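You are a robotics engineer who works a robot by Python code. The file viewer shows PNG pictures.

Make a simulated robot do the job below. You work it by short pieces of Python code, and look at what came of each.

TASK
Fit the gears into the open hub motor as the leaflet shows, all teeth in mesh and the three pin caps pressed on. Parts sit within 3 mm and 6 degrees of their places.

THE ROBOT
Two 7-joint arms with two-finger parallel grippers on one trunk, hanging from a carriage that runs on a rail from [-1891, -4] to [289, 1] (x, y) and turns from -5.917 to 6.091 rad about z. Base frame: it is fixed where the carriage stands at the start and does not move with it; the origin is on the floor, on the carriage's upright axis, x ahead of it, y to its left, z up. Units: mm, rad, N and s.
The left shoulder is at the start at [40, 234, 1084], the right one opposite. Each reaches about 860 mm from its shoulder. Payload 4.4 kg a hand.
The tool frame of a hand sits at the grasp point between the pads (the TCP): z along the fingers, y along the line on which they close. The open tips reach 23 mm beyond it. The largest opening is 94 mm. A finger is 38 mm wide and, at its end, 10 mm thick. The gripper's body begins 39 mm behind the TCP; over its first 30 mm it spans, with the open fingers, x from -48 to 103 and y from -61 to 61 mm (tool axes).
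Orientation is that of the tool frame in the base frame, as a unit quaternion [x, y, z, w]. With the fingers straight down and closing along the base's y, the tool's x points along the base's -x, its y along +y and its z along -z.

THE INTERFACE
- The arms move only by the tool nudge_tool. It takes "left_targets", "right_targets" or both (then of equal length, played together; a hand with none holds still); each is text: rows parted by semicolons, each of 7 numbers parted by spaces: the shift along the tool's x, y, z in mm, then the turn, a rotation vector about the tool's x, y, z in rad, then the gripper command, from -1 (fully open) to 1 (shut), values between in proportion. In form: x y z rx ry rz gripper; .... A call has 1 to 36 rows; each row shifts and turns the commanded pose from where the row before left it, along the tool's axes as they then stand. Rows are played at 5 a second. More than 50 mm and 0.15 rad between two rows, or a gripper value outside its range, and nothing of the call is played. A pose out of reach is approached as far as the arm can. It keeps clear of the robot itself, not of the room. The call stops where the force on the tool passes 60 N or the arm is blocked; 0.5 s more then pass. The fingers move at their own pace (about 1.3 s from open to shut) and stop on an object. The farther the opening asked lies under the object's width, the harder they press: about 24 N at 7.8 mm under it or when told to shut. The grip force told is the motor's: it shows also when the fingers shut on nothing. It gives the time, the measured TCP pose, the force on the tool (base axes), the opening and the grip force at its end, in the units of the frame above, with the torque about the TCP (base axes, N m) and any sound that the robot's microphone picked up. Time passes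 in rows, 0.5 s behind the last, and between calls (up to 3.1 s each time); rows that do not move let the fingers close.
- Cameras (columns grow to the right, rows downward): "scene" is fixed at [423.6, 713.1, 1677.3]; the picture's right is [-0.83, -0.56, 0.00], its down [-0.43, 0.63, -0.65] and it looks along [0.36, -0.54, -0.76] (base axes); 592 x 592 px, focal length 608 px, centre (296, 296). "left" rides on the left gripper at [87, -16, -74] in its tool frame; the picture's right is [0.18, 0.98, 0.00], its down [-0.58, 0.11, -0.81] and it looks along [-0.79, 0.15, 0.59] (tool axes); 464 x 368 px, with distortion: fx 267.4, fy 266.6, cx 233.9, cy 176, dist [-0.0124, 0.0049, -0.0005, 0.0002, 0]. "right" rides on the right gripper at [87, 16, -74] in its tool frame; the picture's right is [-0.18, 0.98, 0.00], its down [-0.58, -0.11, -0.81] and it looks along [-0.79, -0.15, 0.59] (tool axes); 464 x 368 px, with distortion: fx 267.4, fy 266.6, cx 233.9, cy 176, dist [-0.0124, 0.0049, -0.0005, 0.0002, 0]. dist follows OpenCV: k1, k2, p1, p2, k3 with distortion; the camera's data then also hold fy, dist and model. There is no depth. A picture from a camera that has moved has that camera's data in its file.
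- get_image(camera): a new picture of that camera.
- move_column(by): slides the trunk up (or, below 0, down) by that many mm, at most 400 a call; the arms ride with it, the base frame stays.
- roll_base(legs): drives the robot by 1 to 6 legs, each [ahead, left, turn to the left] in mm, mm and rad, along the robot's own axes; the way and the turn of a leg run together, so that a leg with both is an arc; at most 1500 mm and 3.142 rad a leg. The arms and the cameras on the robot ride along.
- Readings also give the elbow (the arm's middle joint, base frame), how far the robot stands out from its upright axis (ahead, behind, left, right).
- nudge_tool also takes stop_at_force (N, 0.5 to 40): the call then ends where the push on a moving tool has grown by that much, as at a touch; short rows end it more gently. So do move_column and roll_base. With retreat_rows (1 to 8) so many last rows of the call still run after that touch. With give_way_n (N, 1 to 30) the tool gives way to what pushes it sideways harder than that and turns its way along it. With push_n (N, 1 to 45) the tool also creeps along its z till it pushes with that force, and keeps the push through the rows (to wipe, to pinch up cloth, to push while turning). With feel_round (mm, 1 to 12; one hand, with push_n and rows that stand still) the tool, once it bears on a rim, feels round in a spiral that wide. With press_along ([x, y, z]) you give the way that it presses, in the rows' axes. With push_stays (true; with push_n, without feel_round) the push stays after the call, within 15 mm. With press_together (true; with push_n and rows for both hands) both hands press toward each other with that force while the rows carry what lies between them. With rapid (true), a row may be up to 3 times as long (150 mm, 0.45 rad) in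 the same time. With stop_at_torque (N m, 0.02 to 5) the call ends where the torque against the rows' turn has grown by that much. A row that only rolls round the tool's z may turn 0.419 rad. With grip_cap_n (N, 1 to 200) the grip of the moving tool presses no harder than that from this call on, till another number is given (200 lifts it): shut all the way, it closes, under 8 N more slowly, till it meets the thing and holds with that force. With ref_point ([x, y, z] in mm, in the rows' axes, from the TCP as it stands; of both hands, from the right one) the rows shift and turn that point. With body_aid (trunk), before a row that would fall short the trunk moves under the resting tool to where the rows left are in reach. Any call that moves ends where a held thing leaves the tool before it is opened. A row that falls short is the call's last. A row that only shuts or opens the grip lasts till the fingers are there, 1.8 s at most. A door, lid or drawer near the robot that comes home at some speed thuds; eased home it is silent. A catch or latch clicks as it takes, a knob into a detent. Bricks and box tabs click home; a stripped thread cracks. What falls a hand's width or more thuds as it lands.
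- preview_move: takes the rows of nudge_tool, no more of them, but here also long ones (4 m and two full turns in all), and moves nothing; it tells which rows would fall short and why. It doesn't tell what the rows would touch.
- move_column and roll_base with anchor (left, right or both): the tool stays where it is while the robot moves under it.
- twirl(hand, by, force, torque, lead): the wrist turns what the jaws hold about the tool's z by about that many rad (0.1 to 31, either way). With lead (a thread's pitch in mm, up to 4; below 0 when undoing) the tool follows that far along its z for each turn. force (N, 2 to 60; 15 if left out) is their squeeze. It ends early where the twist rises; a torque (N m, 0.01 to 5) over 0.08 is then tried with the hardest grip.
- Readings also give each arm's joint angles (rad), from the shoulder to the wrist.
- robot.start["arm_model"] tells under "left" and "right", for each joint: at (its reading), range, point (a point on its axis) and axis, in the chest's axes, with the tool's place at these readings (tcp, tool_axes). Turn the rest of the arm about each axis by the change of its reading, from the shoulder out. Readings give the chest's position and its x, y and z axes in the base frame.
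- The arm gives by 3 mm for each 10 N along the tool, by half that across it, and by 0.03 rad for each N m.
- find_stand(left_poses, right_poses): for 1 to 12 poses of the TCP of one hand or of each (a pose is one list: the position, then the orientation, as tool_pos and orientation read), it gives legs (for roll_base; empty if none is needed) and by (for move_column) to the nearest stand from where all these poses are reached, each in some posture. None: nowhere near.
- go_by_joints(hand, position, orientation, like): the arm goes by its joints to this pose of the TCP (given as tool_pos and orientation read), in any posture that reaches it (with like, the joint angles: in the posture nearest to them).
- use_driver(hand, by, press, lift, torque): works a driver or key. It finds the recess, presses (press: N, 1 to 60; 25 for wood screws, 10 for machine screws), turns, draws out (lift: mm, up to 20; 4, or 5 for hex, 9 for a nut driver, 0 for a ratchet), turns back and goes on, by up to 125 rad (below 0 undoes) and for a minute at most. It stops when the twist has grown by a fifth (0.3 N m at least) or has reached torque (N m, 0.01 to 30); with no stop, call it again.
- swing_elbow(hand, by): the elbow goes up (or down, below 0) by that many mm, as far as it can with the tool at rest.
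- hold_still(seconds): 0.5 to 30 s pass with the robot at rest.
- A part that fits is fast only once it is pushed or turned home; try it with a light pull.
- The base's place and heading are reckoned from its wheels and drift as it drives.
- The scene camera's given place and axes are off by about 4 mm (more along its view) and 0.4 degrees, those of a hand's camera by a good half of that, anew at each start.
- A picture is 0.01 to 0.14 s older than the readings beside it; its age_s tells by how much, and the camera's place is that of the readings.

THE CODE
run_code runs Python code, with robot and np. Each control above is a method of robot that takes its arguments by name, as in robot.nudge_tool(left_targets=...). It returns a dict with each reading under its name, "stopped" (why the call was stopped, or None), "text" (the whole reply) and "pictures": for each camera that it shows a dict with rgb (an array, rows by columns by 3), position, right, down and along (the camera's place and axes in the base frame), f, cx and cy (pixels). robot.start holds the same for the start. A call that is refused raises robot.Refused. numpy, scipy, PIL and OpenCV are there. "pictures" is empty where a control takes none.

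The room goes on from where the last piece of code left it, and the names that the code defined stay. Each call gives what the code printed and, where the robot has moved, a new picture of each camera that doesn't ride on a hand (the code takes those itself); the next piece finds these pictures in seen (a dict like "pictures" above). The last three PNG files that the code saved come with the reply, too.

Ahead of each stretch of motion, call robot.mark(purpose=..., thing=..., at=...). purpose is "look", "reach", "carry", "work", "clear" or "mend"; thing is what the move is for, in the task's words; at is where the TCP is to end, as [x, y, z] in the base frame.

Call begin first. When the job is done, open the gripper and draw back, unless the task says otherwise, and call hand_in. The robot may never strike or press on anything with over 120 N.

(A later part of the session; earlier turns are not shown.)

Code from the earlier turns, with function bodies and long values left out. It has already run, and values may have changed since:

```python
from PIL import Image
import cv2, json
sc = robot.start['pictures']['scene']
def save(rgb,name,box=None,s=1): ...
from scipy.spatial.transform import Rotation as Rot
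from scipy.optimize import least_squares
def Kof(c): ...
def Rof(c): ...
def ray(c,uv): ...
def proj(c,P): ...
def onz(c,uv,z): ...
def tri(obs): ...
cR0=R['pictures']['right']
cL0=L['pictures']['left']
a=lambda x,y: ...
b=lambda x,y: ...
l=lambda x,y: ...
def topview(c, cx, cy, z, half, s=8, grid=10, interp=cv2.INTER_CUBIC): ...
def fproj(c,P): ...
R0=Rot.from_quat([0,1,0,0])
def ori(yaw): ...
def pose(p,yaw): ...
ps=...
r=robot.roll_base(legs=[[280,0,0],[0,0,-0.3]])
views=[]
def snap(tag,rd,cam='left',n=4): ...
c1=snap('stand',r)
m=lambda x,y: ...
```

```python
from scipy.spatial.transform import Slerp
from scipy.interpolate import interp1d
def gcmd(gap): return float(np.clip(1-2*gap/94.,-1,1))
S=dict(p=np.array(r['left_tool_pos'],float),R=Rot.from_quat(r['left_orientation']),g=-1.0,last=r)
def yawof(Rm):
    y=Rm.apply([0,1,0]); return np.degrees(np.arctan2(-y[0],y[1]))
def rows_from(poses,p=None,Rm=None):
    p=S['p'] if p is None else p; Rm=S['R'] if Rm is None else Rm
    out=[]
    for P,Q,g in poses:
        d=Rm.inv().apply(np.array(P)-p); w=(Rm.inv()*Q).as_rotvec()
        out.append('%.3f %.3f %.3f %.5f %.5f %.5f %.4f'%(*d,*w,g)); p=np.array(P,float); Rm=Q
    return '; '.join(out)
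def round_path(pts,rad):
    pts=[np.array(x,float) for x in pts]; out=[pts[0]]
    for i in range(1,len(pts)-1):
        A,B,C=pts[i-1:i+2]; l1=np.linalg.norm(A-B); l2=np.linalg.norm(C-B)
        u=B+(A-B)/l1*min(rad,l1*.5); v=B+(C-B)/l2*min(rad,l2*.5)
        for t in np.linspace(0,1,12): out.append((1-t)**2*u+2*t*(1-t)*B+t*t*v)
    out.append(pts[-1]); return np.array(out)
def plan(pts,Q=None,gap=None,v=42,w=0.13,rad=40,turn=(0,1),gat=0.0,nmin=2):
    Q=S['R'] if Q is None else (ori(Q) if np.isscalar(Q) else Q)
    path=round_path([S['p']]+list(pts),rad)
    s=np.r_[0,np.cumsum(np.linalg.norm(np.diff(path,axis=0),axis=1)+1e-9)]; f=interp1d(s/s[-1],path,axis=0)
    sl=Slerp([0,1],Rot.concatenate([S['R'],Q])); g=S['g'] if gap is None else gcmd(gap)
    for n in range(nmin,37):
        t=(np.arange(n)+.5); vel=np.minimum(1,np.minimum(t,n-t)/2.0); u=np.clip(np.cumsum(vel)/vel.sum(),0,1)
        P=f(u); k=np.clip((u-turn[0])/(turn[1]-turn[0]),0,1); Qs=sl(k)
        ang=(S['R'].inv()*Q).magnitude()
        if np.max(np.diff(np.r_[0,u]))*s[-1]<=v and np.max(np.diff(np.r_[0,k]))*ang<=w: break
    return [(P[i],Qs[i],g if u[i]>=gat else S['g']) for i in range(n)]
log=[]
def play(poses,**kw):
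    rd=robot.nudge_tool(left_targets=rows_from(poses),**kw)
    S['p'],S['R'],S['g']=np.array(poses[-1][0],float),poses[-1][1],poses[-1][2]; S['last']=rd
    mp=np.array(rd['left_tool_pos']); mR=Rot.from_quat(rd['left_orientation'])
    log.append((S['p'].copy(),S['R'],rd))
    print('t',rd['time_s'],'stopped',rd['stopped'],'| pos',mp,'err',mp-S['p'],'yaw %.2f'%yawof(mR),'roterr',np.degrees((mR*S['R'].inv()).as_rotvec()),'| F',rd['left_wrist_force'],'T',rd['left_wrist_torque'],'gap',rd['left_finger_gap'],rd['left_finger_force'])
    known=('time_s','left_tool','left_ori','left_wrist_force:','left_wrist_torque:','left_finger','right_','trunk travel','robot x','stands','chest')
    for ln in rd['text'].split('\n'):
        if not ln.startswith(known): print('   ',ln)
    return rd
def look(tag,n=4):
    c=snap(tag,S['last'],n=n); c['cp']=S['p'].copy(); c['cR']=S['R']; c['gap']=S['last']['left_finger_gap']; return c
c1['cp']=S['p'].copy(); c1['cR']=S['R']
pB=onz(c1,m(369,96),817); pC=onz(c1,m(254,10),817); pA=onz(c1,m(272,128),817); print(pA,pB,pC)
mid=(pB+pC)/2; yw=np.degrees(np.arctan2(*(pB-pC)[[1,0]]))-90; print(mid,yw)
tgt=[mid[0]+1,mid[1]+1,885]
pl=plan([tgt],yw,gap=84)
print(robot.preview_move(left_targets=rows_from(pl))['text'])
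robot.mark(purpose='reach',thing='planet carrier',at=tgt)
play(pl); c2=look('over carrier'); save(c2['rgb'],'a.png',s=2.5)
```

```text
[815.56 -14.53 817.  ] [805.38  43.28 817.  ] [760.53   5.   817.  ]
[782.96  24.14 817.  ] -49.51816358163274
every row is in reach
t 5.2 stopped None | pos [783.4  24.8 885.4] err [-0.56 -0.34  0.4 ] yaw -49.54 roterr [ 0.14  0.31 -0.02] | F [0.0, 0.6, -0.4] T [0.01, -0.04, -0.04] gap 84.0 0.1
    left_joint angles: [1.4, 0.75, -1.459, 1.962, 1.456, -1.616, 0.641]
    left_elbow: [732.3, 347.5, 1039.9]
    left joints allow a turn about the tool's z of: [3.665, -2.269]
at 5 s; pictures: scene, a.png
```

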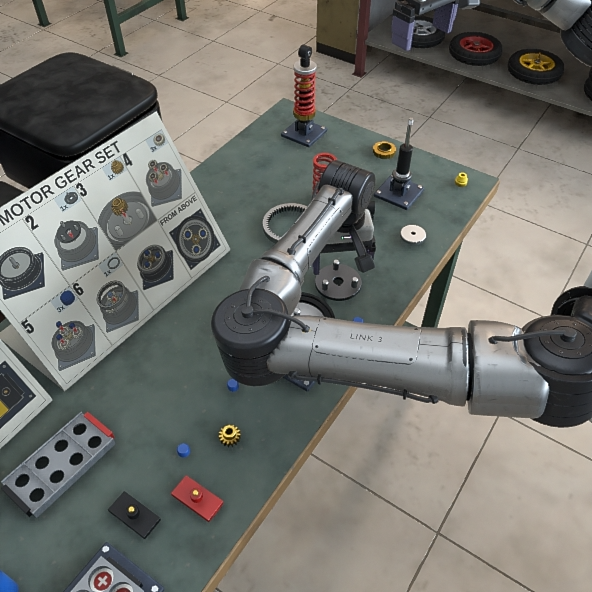

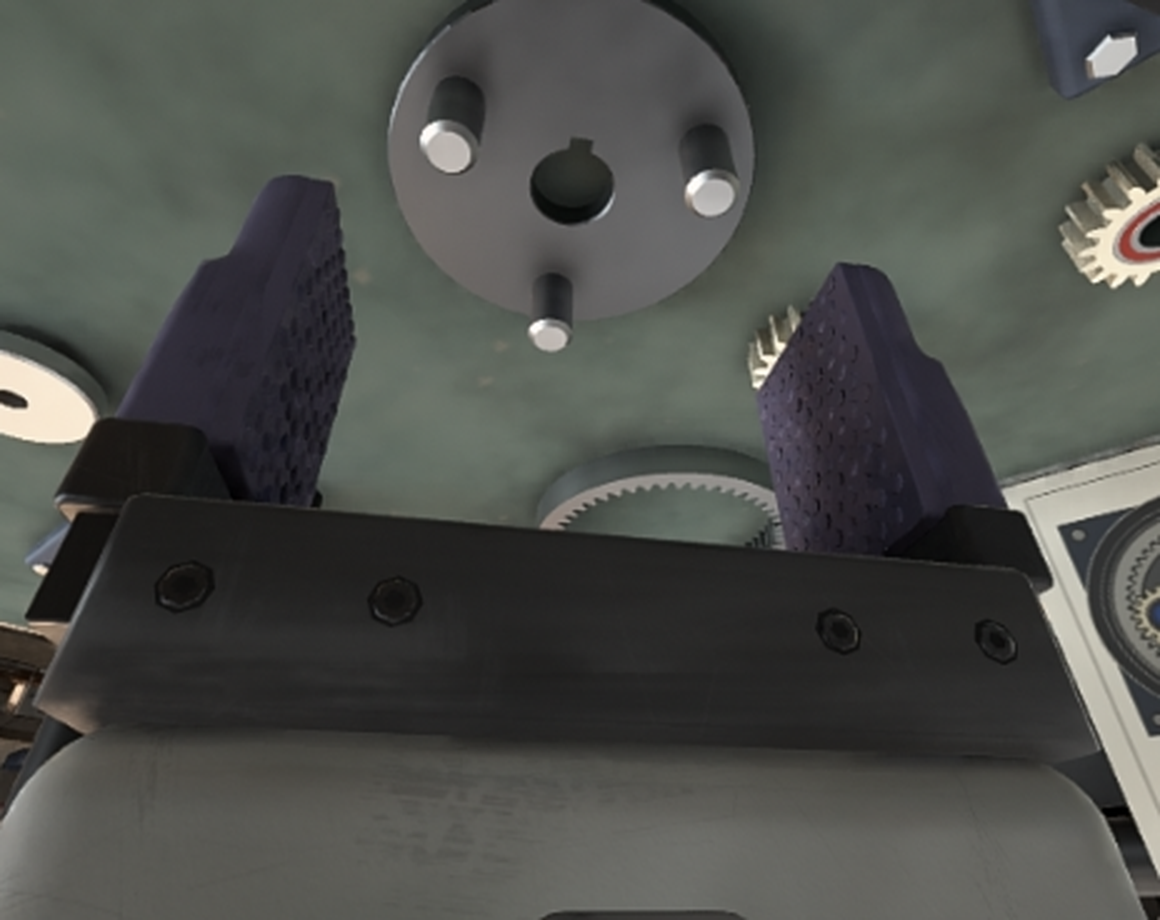

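```python
from scipy.ndimage import map_coordinates, gaussian_filter1d
def samp(c,uv,ch=None):
    im=np.asarray(c['rgb'],float)
    if ch is None: return np.stack([map_coordinates(im[...,k],[uv[...,1]-.5,uv[...,0]-.5],order=3,mode='nearest') for k in range(3)],-1)
    return map_coordinates(im@np.array(ch,float),[uv[...,1]-.5,uv[...,0]-.5],order=3,mode='nearest')
def circ_edges(c,ctr,rad,win=1.5,sign=0,angs=None,ch=(.33,.34,.33),minG=2):
    angs=np.radians(np.arange(0,360,5) if angs is None else np.array(angs))
    rr=rad+np.linspace(-win,win,61)
    P=np.array(ctr,float)+np.stack([np.outer(np.cos(angs),rr),np.outer(np.sin(angs),rr),np.zeros((len(angs),len(rr)))],-1)
    uv=fproj(c,P)
    if sign==0: G=np.linalg.norm(gaussian_filter1d(samp(c,uv),2,axis=1,order=1),axis=-1)
    else: G=sign*gaussian_filter1d(samp(c,uv,ch),2,axis=1,order=1)
    G=G/(rr[1]-rr[0]); k=G.argmax(1); i=np.arange(len(angs)); H,W=np.shape(c['rgb'])[:2]
    q=uv[i,k]; ok=(k>3)&(k<57)&(G[i,k]>minG)&(q[:,0]>2)&(q[:,1]>2)&(q[:,0]<W-2)&(q[:,1]<H-2)
    return q[ok]
def fitcirc(c,ctr,rad,win=1.5,sign=0,angs=None,fix=False,it=3,**kw):
    ctr=np.array(ctr,float)
    for j in range(it):
        uv=circ_edges(c,ctr,rad,win,sign,angs,**kw); P=onz(c,uv,ctr[2])[:,:2]
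        f=lambda x:np.linalg.norm(P-x[:2],axis=1)-(rad if fix else x[2])
        s=least_squares(f,[*ctr[:2],rad],loss='cauchy',f_scale=0.15)
        ctr[:2]=s.x[:2]; rad=rad if fix else s.x[2]
    return dict(c=ctr,r=rad,uv=uv,res=float(np.median(np.abs(s.fun))),n=len(uv))
def show(f,n=''): print(n,f['c'],'r %.2f res %.2f n %d'%(f['r'],f['res'],f['n']))
def overlay(c,name,box=None,s=4,pts=(),circs=(),lines=(),gam=1.0):
    H,W=np.shape(c['rgb'])[:2]; box=box or (0,0,W,H)
    rgb=255*(np.clip(np.asarray(c['rgb'],float),0,255)/255)**gam
    im=np.array(Image.fromarray(rgb.astype(np.uint8)).crop(box).resize((int((box[2]-box[0])*s),int((box[3]-box[1])*s)),Image.BICUBIC))
    T=lambda uv:np.round(((np.array(uv)-box[:2])*s-.5)*16).astype(np.int32)
    for C,rad in circs:
        t=np.linspace(0,2*np.pi,90); cv2.polylines(im,[T(fproj(c,np.array(C)+np.c_[rad*np.cos(t),rad*np.sin(t),0*t]))],False,(0,255,0),1,cv2.LINE_AA,4)
    for Ln in lines: cv2.polylines(im,[T(fproj(c,np.array(Ln)))],False,(0,255,255),1,cv2.LINE_AA,4)
    for uv in pts:
        for q in np.reshape(uv,(-1,2)): cv2.circle(im,tuple(int(x) for x in T(q)),16,(255,0,255),-1,cv2.LINE_AA,4)
    if name: Image.fromarray(im).save(name)
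    return im
fs=[fitcirc(c2,onz(c2,m(*p),817),3.8,1.0,-1) for p in [(549,338),(711,198),(449,151)]]
for f in fs: show(f)
P=np.array([f['c'] for f in fs]); cen=P.mean(0); print(cen,np.linalg.norm(P-cen,axis=1),np.degrees(np.arctan2((P-cen)[:,1],(P-cen)[:,0])))
fh=fitcirc(c2,onz(c2,m(572,187),797),10.3,1.5,1); show(fh)
fo=fitcirc(c2,fh['c'],45,2,0,angs=np.arange(-150,50,3)); show(fo)
for f,u in zip(fs+[fh],[m(272,130),m(369,98),m(254,12),m(307,64)]): print(tri([(c2,proj(c2,f['c'])),(c1,u)]))
overlay(c2,'a.png',(140,0,320,150),6,pts=[f['uv'] for f in fs+[fh,fo]])
overlay(c2,'b.png',(60,55,180,215),6,gam=.6)
overlay(c2,'c.png',(280,90,410,230),6,gam=.6)
```

```text
[819.09 -16.57 817.  ] r 5.02 res 0.08 n 69
 [808.54  44.59 817.  ] r 4.18 res 0.15 n 60
 [760.37   5.02 817.  ] r 4.48 res 0.13 n 50
[796.    11.01 817.  ] [35.97 35.84 36.13] [ -50.07   69.52 -170.45]
 [794.17  11.95 797.  ] r 11.27 res 0.14 n 70
 [797.67  10.83 797.  ] r 43.78 res 0.35 n 36
(array([811.48,  -9.43, 827.46]), [array([ 0.09, -0.03]), array([-0.05, -0.01])])
(array([800.86,  47.46, 828.87]), [array([-0.06,  0.18]), array([ 0.05, -0.06])])
(array([760.93,   4.66, 816.74]), [array([0.36, 0.85]), array([-0.03, -0.48])])
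(array([791.35,  13.82, 803.82]), [array([-0.68,  1.37]), array([ 0.58, -0.46])])
at 5 s; pictures: a.png, b.png, c.png
```

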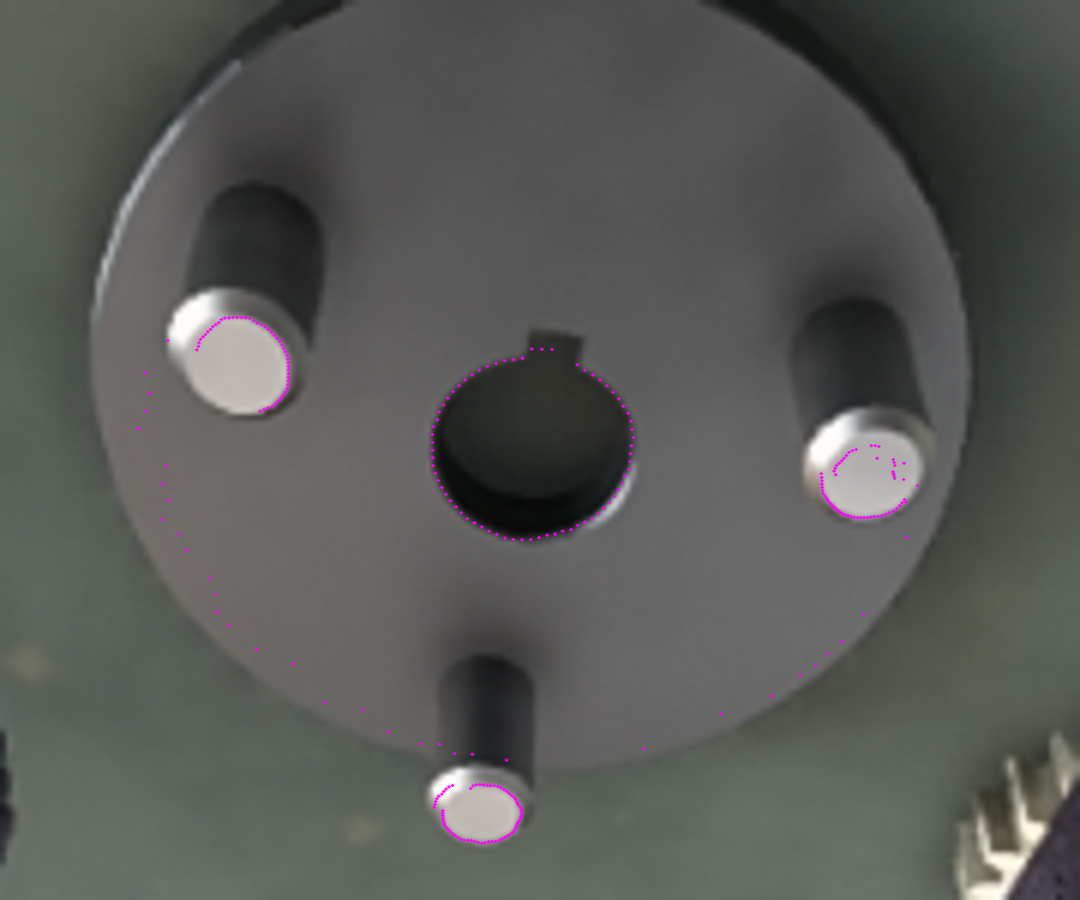

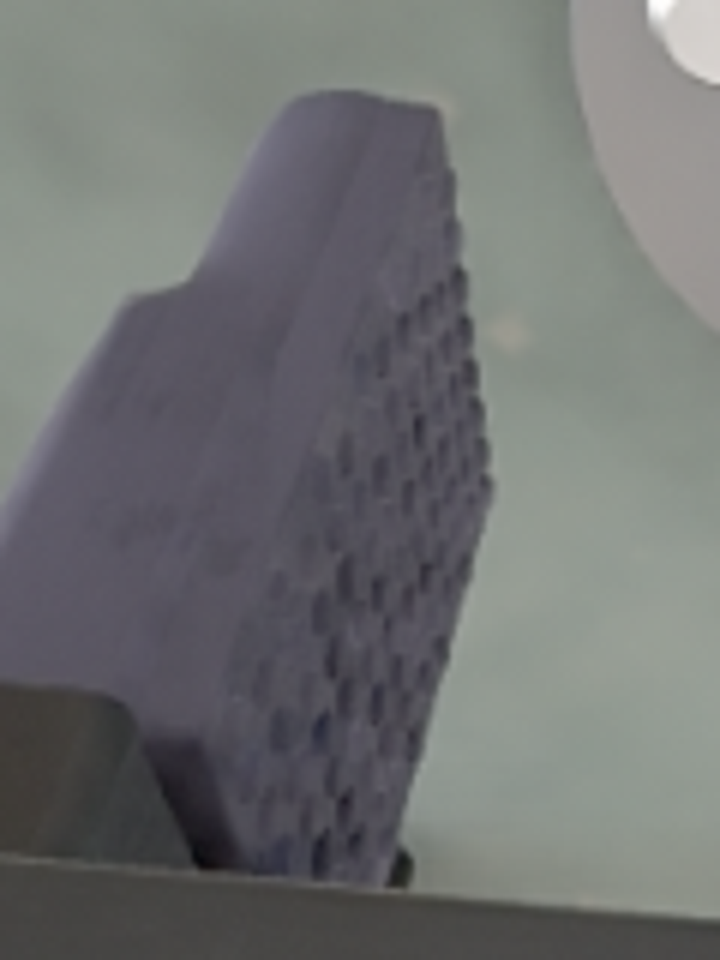

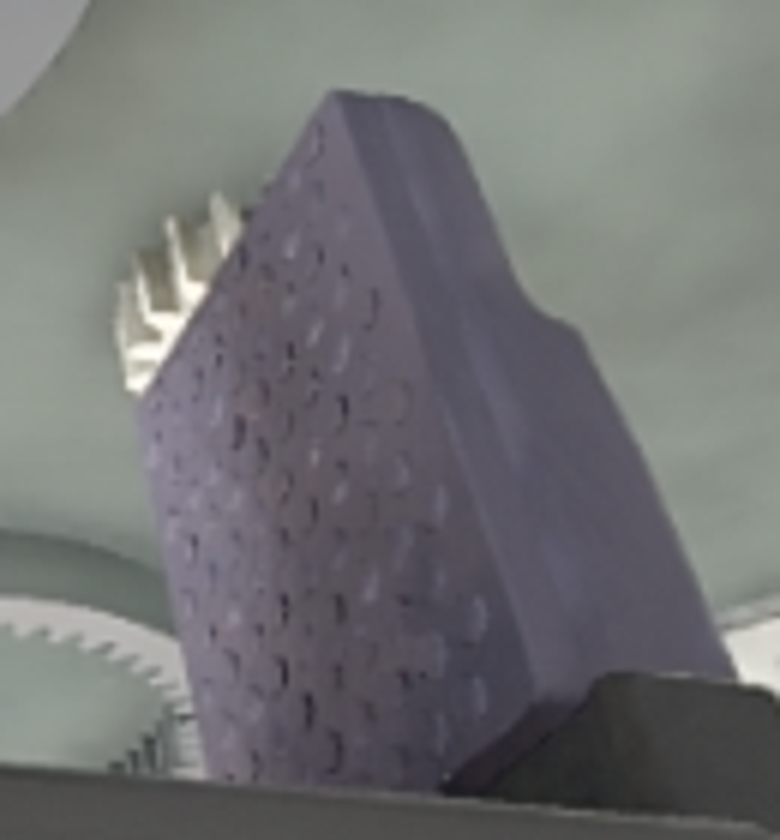

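```python
cL0['tp']=np.array(robot.start['left_tool_pos']); cL0['tq']=np.array(robot.start['left_orientation'])
for c in (cL0,c1,c2):
    Q=Rot.from_quat(c['tq']); print(c['tp'],c['tq'].tolist(),Q.inv().apply(c['position']-c['tp']),np.round(Q.inv().as_matrix()@Rof(c),4).T.tolist())
Q=Rot.from_quat(c2['tq'])
cor=[((133,72.5),-42),((142.3,135.8),-42),((335.2,105),42),((303,156.7),42)]
o=Q.inv().apply(c2['position']-c2['tp'])
for uv,y in cor:
    d=Q.inv().apply(ray(c2,uv)); print(o+d*(y-o[1])/d[1], o+d*(23-o[2])/d[2])
for uv in [m(185,586),m(394,600),m(839,631),m(996,641)]:
    d=Q.inv().apply(ray(c2,uv)); print(o+d*(30-o[0])/d[0])
overlay(c1,'b.png',(50,55,170,215),6,gam=.8)
overlay(c1,'c.png',(290,90,420,230),6,gam=.8)
```

```text
[ 390.2  291.9 1085.4] [0.0, 1.0, 0.0, 0.0] [ 86.5 -17.  -75.4] [[0.1854, 0.9827, 0.0016], [-0.5805, 0.1108, -0.8066], [-0.7928, 0.1487, 0.591]]
[ 735.1  162.2 1086.5] [0.15, 0.989, 0.0, 0.0] [ 86.04 -15.61 -75.1 ] [[0.1834, 0.983, -0.0008], [-0.5809, 0.1077, -0.8068], [-0.793, 0.1484, 0.5908]]
[783.4  24.8 885.4] [0.419, 0.908, 0.0, -0.003] [ 86.8  -16.27 -73.89] [[0.186, 0.9825, -0.0022], [-0.582, 0.1084, -0.8059], [-0.7916, 0.1512, 0.592]]
[ 24.61 -42.    14.82] [ 18.88 -44.37  23.  ]
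[-10.81 -42.    16.95] [-17.3  -43.71  23.  ]
[20.22 42.   20.97] [18.8  43.24 23.  ]
[-16.05  42.    21.39] [-17.78  42.98  23.  ]
[ 30.   -39.14 -51.  ]
[ 30.   -22.25 -50.89]
[ 30.    19.36 -50.89]
[ 30.    36.41 -50.84]
at 5 s; pictures: b.png, c.png
```

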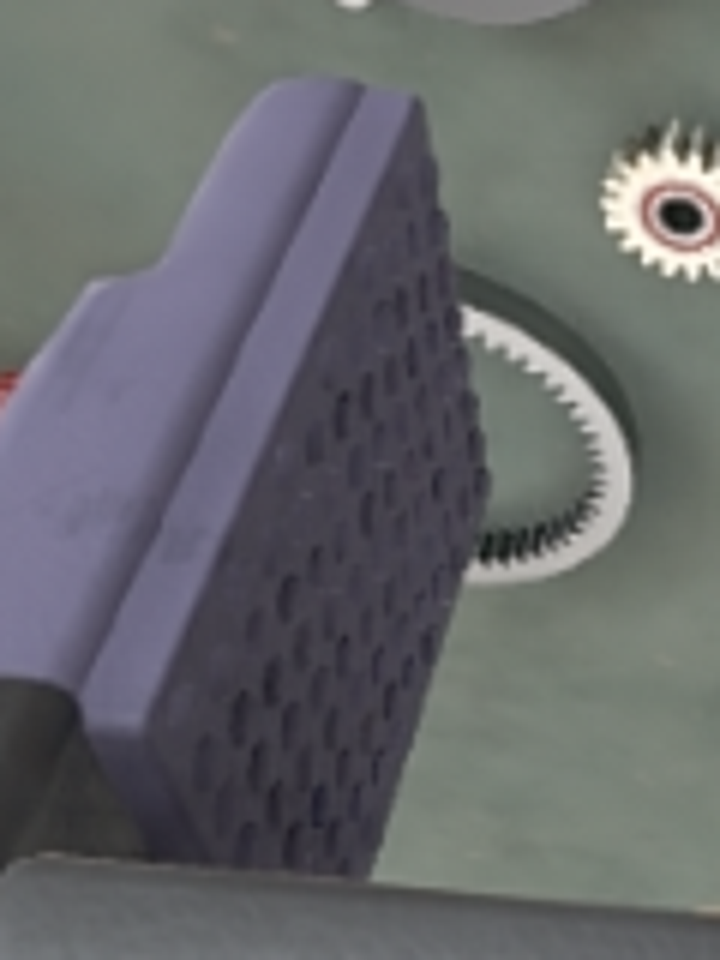

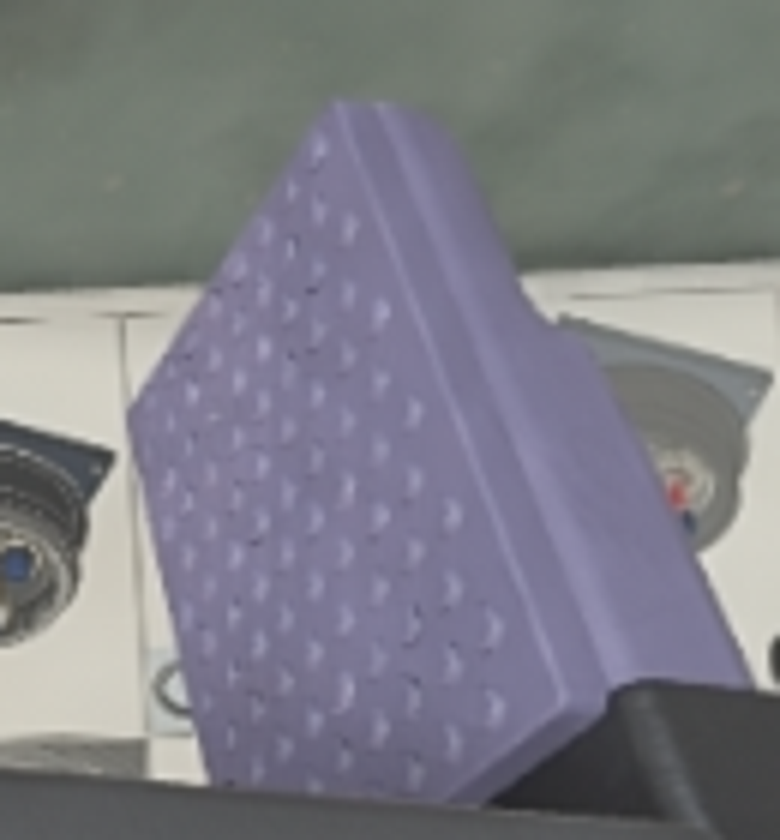

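```python
HE_R0=Rot.from_matrix(np.mean([Rot.from_quat(c['tq']).inv().as_matrix()@Rof(c) for c in (cL0,c1,c2)],0)); HE_p0=np.array([86.7,-16.2,-74.4])
INTR={k:c1[k] for k in ('f','fy','cx','cy','dist')}
def mkcam(pos,Rm,base=None):
    M=Rm.as_matrix(); d=dict(base if base is not None else INTR); d.update(position=np.array(pos),right=M[:,0],down=M[:,1],along=M[:,2]); return d
def wproj(c,P):
    M=np.stack([c['right'],c['down'],c['along']],1); q=(np.asarray(P,float)-c['position'])@M
    x=q[...,0]/q[...,2];y=q[...,1]/q[...,2]; k1,k2,p1,p2,k3=c.get('dist',np.zeros(5)); r2=x*x+y*y; k=1+k1*r2+k2*r2*r2
    return np.stack([c['f']*(x*k+2*p1*x*y+p2*(r2+2*x*x))+c['cx'],c.get('fy',c['f'])*(y*k+p1*(r2+2*y*y)+2*p2*x*y)+c['cy']],-1)
z6=lambda x,y:(140+x/6,y/6); z7=lambda x,y:(180+x/7,y/7)
OBS={'sc':dict(ring=a(457,163),p1=a(453,375),p2=a(302,518),p3=a(159,627),hole=a(690,456),pinA=a(683,359),pinB=a(628,458),pinC=a(776,446),key=a(515,668),washer=(413,233),sun=a(145,1206),cap2=a(165,965),cap3=(183.5,449),shaft=a(485,601),bolt1=a(532,964)),
 'cR0':dict(ring=b(218,643),p1=b(463,495),p2=b(709,466),p3=b(896,464),hole=b(433,264),pinA=b(362,361),pinB=b(533,309),pinC=b(433,202),key=b(1068,182),washer=(207,40),bolt2=b(735,333)),
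 'cL0':dict(sun=(100+890/6,130+290/6),cap2=(100+661/6,130+323/6),cap3=(100+1012/6,130+347/6),shaft=(100+255/6,130+441/6),bolt1=(100+485/6,130+133/6)),
 'c1':dict(p1=m(409,227),p2=m(561,219),p3=m(680,224),hole=m(307,64),pinA=m(272,130),pinB=m(369,98),key=z7(519,38),shaft=z7(576,222),cap2=m(911,42)),
 'c2':dict(pinA=z6(482,813),pinB=z6(870,473),pinC=z6(239,365),hole=z6(532,448),washer=m(12,399),bolt2=m(1112,56))}
VIEW={'sc':sc,'cR0':cR0,'cL0':cL0,'c1':c1,'c2':c2}
FING=[(84,[(133,72.5),(142.3,135.8),(335.2,105),(303,156.7)]),(93.9,[(119,70.8),(131.5,137.8),(345.7,106.7),(311.2,159.2)])]
def toolprior(c):
    Q1=Rot.from_quat(c['tq']); Q2=Rot.from_matrix(Rof(c))*HE_R0.inv(); Q=Rot.concatenate([Q1,Q2]).mean()
    return (c['tp']+c['position']-Q.apply(HE_p0))/2,Q
def BA(extra=None,verbose=True):
    vn=list(OBS); pn=sorted({k for v in OBS.values() for k in v if sum(k in w for w in OBS.values())>1})
    P0=np.array([tri([(VIEW[v],OBS[v][k]) for v in vn if k in OBS[v]])[0] for k in pn])
    pri={v:(toolprior(VIEW[v]) if 'tq' in VIEW[v] else (VIEW[v]['position'],Rot.from_matrix(Rof(VIEW[v])))) for v in vn}
    def unpack(x):
        hp=HE_p0+x[:3]; hR=Rot.from_rotvec(x[3:6]/100)*HE_R0; cams={}
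        for i,v in enumerate(vn):
            d=x[8+6*i:14+6*i]; p=pri[v][0]+d[:3]; Q=Rot.from_rotvec(d[3:]/100)*pri[v][1]
            cams[v]=mkcam(p+Q.apply(hp),Q*hR,VIEW[v]) if 'tq' in VIEW[v] else mkcam(p,Q,VIEW[v])
            cams[v]['ep'],cams[v]['eR']=p,Q
        return hp,hR,cams,dict(zip(pn,x[8+6*len(vn):].reshape(-1,3)))
    def f(x):
        hp,hR,cams,Pt=unpack(x); res=[x[:3]/1.5,x[3:6]/0.3,[(x[6]-18.5)/.5,(x[7]-.5)/.4]]
        for i,v in enumerate(vn):
            d=x[8+6*i:14+6*i]
            sg={'sc':[4,4,5,.5,.5,.5],'cR0':[3,3,1.6,.35,.35,.5],'cL0':[3,3,.35,.12,.12,.4]}.get(v,[.35,.35,.35,.12,.12,.12]); res.append(d/np.array(sg))
            ks=[k for k in OBS[v] if k in Pt]
            res.append(((wproj(cams[v],np.array([Pt[k] for k in ks]))-np.array([OBS[v][k] for k in ks]))/.4).ravel())
        hc=mkcam(hp,hR)
        for g,uv in FING:
            y=g/2+x[7]; res.append(((wproj(hc,np.array([[x[6],-y,23],[-x[6],-y,23],[x[6],y,23],[-x[6],y,23]]))-uv)/.8).ravel())
        if extra: res.append(extra(Pt))
        return np.concatenate(res)
    x0=np.r_[np.zeros(6),18.5,.5,np.zeros(6*len(vn)),P0.ravel()]
    s=least_squares(f,x0,loss='soft_l1',f_scale=2); hp,hR,cams,Pt=unpack(s.x)
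    sd=np.sqrt(np.diag(np.linalg.inv(s.jac.T@s.jac)))
    if verbose:
        print('cost',s.cost,'HE',s.x[:8],'sd',sd[:8])
        for i,v in enumerate(vn): print(v,s.x[8+6*i:14+6*i],{k:np.round(wproj(cams[v],Pt[k])-OBS[v][k],1).tolist() for k in OBS[v] if k in Pt and np.abs(wproj(cams[v],Pt[k])-OBS[v][k]).max()>.7})
        for j,k in enumerate(pn): print(k,Pt[k],sd[8+6*len(vn):].reshape(-1,3)[j])
    return hp,hR,cams,Pt
def ex(Pt):
    return np.array([(np.linalg.norm(Pt[i]-Pt[j])-57.158)/.1 for i,j in [('pinA','pinB'),('pinB','pinC'),('pinA','pinC')]]+[(Pt[i][2]-Pt[j][2])/.1 for i,j in [('pinA','pinB'),('pinA','pinC'),('p1','p2'),('p1','p3'),('cap2','cap3'),('bolt1','bolt2')]])
hp,hR,cams,Pt=BA(lambda P:ex(P)[3:]); print(ex(Pt)[:3]*.1)
hp,hR,cams,Pt=BA(ex)
```

```text
cost 22.20349249676992 HE [-0.99  1.06  2.02  0.03 -0.11  0.09 18.48  1.11] sd [0.68 0.37 0.76 0.19 0.19 0.19 0.23 0.36]
sc [-0.83  0.18  1.4  -0.49  0.28 -0.35] {}
cR0 [-0.74  2.88 -0.41  0.11  0.24 -0.02] {}
cL0 [ 1.74 -0.99  0.06 -0.03 -0.03  0.06] {}
c1 [-0.18 -0.05 -0.02  0.01  0.02 -0.03] {}
c2 [ 0.17  0.03 -0.03  0.   -0.02  0.02] {}
bolt1 [712.46 245.83 812.84] [1.33 0.99 2.18]
bolt2 [833.64 125.06 812.84] [1.75 0.87 2.18]
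cap2 [813.67 314.34 810.92] [1.27 0.86 1.86]
cap3 [804.03 451.43 810.92] [1.56 1.3  1.86]
hole [789.26  17.3  808.73] [1.01 0.85 1.74]
key [763.67 180.08 866.08] [0.94 0.56 1.5 ]
p1 [887.5  37.  812.7] [1.32 0.87 1.58]
p2 [892.27 130.35 812.7 ] [1.32 0.73 1.58]
p3 [904.29 201.93 812.7 ] [1.38 0.74 1.58]
pinA [811.13  -8.11 828.05] [1.02 0.89 1.39]
pinB [800.96  47.91 828.05] [0.96 0.63 1.39]
pinC [757.63  11.01 828.05] [0.77 0.8  1.39]
ring [952.87 -62.31 813.86] [1.84 1.35 2.12]
shaft [773.26 185.51 901.14] [1.05 0.55 1.61]
sun [760.38 392.19 822.24] [1.51 1.14 2.18]
washer [ 729.04 -178.03  813.86] [0.8  1.48 1.39]
[-0.22 -0.25 -0.34]
cost 22.438958508056437 HE [-1.03  1.06  2.1   0.02 -0.12  0.09 18.47  1.08] sd [0.67 0.36 0.75 0.19 0.18 0.19 0.22 0.36]
sc [-1.    0.9   1.98 -0.49  0.27 -0.36] {}
cR0 [-0.92  2.42 -0.31  0.13  0.22 -0.02] {}
cL0 [ 1.32 -0.95  0.05 -0.03 -0.02  0.06] {}
c1 [-0.16 -0.06 -0.01  0.01  0.02 -0.02] {}
c2 [ 0.16  0.03 -0.04  0.   -0.02  0.02] {}
bolt1 [712.72 245.86 812.24] [1.26 0.99 1.94]
bolt2 [834.11 125.18 812.24] [1.57 0.85 1.94]
cap2 [813.99 314.51 810.45] [1.16 0.82 1.67]
cap3 [804.36 451.77 810.45] [1.47 1.18 1.67]
hole [789.55  17.06 808.19] [0.9  0.75 1.5 ]
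key [763.91 180.08 865.68] [0.85 0.56 1.33]
p1 [887.92  36.81 812.24] [1.14 0.81 1.37]
p2 [892.69 130.28 812.24] [1.14 0.72 1.38]
p3 [904.72 201.96 812.24] [1.2  0.74 1.38]
pinA [811.61  -8.49 827.48] [0.72 0.6  1.  ]
pinB [801.34  47.74 827.47] [0.72 0.58 1.  ]
pinC [757.79  10.73 827.48] [0.7  0.6  1.01]
ring [953.37 -62.66 813.38] [1.66 1.22 1.96]
shaft [773.52 185.51 900.77] [0.97 0.55 1.49]
sun [760.65 392.45 821.75] [1.45 1.06 2.02]
washer [ 729.13 -178.48  813.54] [0.79 1.28 1.28]
at 5 s; pictures: none, as the robot has not moved
```

```python
tgt=[783.1,25.7,834]
robot.mark(purpose='reach',thing='planet carrier',at=tgt)
play(plan([tgt],-49.64,gap=78,v=16))
c3=look('at carrier open')
def fix(c,p=None,Q=None):
    if p is None: p,Q=toolprior(c)
    d=mkcam(p+Q.apply(hp),Q*hR,c); d['ep'],d['eR']=p,Q; return d
k=fix(c3); overlay(k,'a.png',(60,40,400,260),3.5,circs=[(Pt[n],4) for n in ('pinA','pinB','pinC')]+[(Pt['hole'],10.3)],gam=.8)
```

```text
t 6.7 stopped None | pos [781.6  25.7 833.6] err [-1.5  0.  -0.4] yaw -49.54 roterr [0.14 0.31 0.1 ] | F [-0.6, 1.1, 0.0] T [0.02, 0.0, -0.04] gap 78.0 0.1
    left_joint angles: [1.332, 0.745, -1.52, 1.937, 1.37, -1.532, 0.628]
    left_elbow: [727.2, 347.5, 1017.0]
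    left joints allow a turn about the tool's z of: [3.665, -2.443]
at 7 s; pictures: scene, a.png
```

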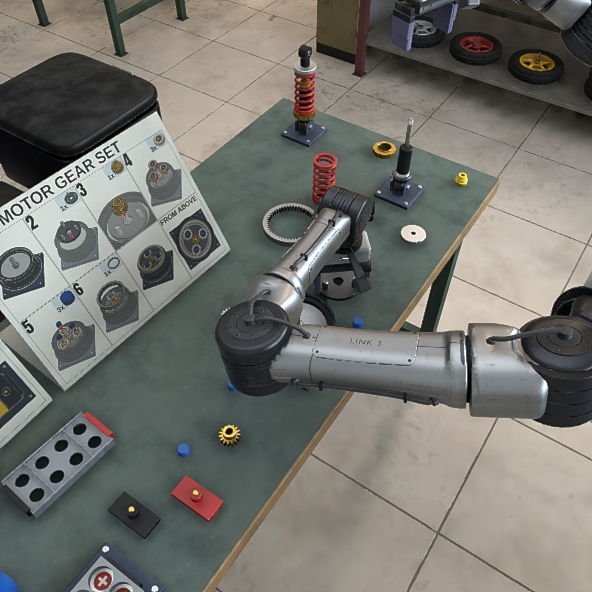

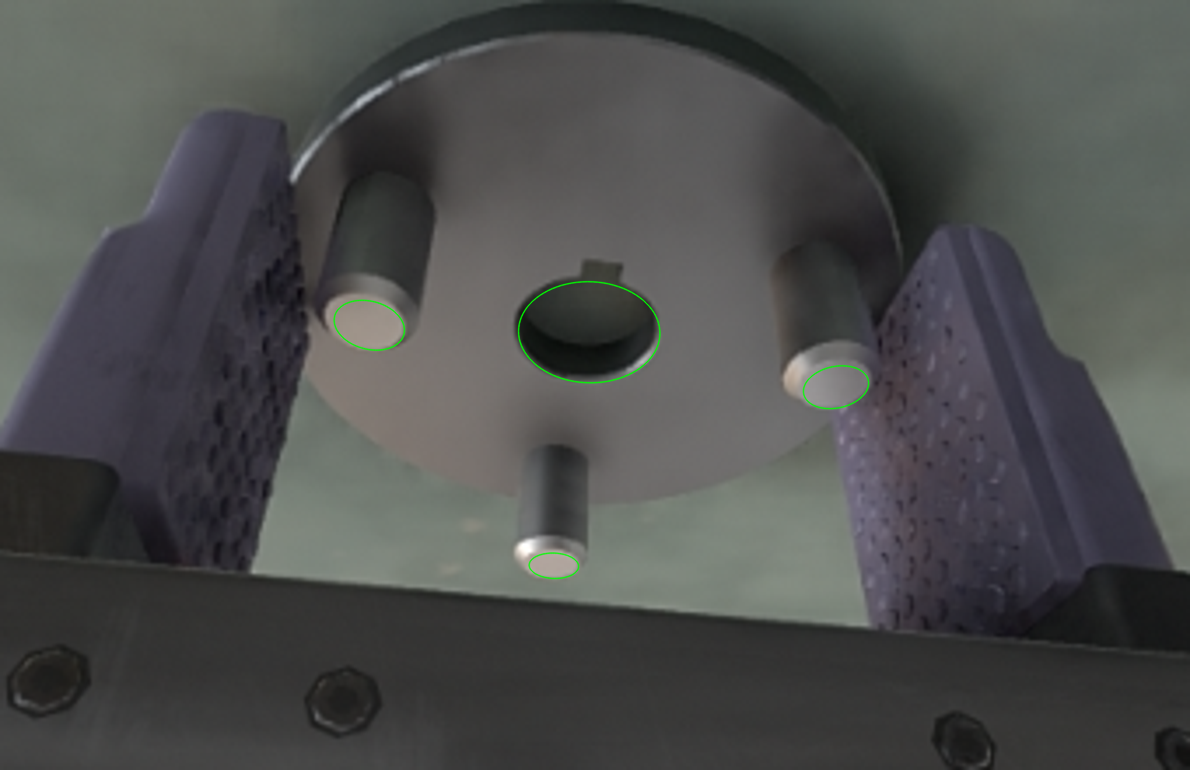

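```python
def grip(gap,**kw): return play([(S['p'],S['R'],gcmd(gap))],**kw)
robot.mark(purpose='reach',thing='planet carrier',at=list(S['p']))
grip(0)
c4=look('carrier gripped')
tgt=[785,118,962]
robot.mark(purpose='carry',thing='planet carrier',at=tgt)
play(plan([S['p']+[0,0,118],tgt],-5,v=36,rad=45,turn=(.25,1)))
c5=look('carrier on way')
overlay(fix(c4),'a.png',(60,40,400,260),3,gam=.8)
overlay(fix(c5),'b.png',(0,0,464,260),2.8,circs=[(Pt['shaft'],4.5),(Pt['key'],1)],gam=.8)
```

```text
t 7.9 stopped None | pos [781.7  25.8 833.7] err [-1.4  0.1 -0.3] yaw -49.44 roterr [-0.1   0.05  0.2 ] | F [-0.2, -0.4, -0.3] T [0.01, -0.02, -0.02] gap 68.5 23.8
    left_mean force: [-0.04, -0.22, -0.01]
    left_joint angles: [1.33, 0.747, -1.518, 1.941, 1.368, -1.529, 0.63]
    left_elbow: [729.7, 348.3, 1015.7]
    left joints allow a turn about the tool's z of: [3.665, -2.443]
t 10.3 stopped None | pos [786.2 118.7 963.2] err [1.2 0.7 1.2] yaw -5.16 roterr [ 0.23  0.1  -0.16] | F [0.1, -0.1, -3.4] T [-0.02, 0.05, -0.03] gap 68.5 24.0
    left_joint angles: [1.508, 0.993, -1.365, 2.065, 1.614, -1.724, 1.283]
    left_elbow: [694.7, 428.1, 1075.8]
    left joints allow a turn about the tool's z of: [4.189, -1.571]
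at 10 s; pictures: scene, a.png, b.png
```

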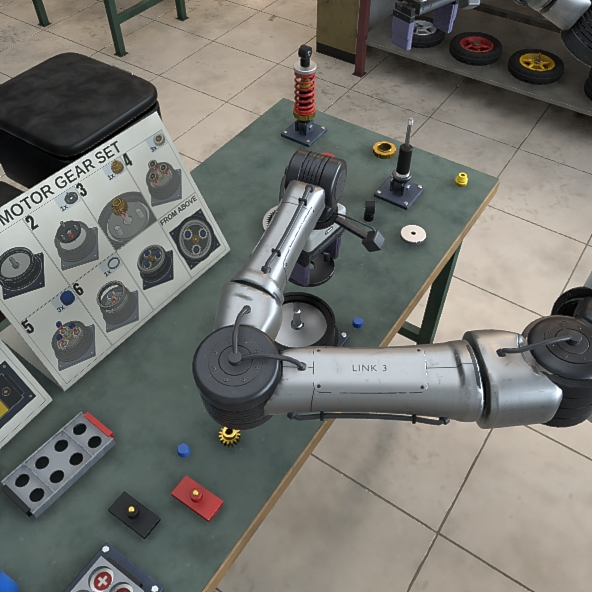

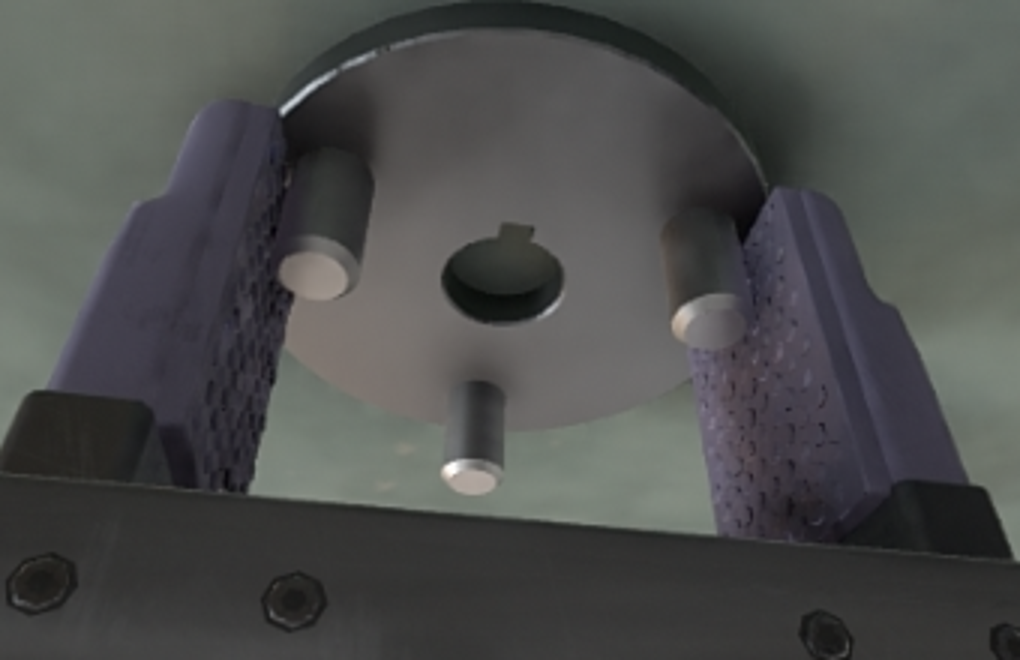

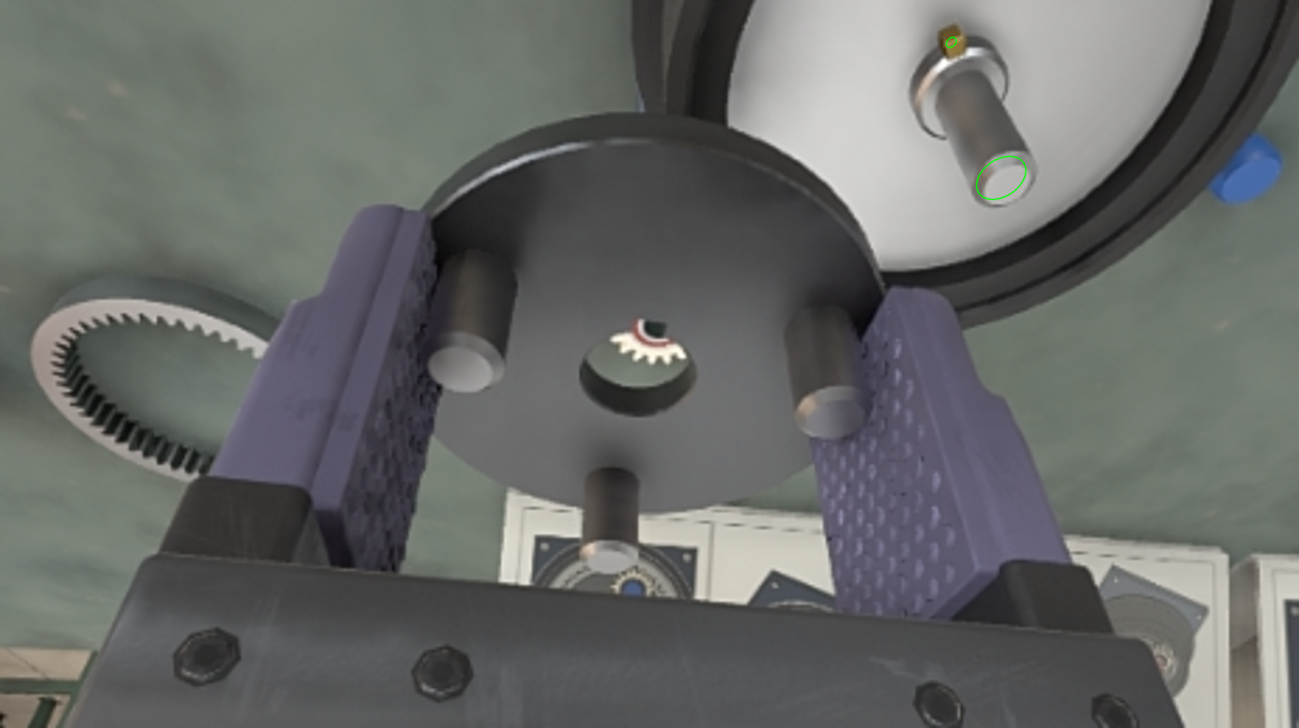

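```python
k5=fix(c5)
overlay(k5,'a.png',(310,0,390,85),12,gam=1.0)
A=[overlay(fix(c),None,bx,10,gam=.7) for c in (c3,c5) for bx in [(148,112,188,147),(276,128,316,163),(198,178,238,213),(203,110,253,150)]]
A=[np.pad(x,((0,400-x.shape[0]),(0,0),(0,0))) for x in A]
save(np.vstack([np.hstack(A[:4]),np.hstack(A[4:])]),'b.png')
save(np.hstack([topview(k5,773.5,185.5,866,16,20,5),topview(cams['c1'],773.5,185.5,866,16,20,5)]),'c.png')
```

```text
at 10 s; pictures: a.png, b.png, c.png
```

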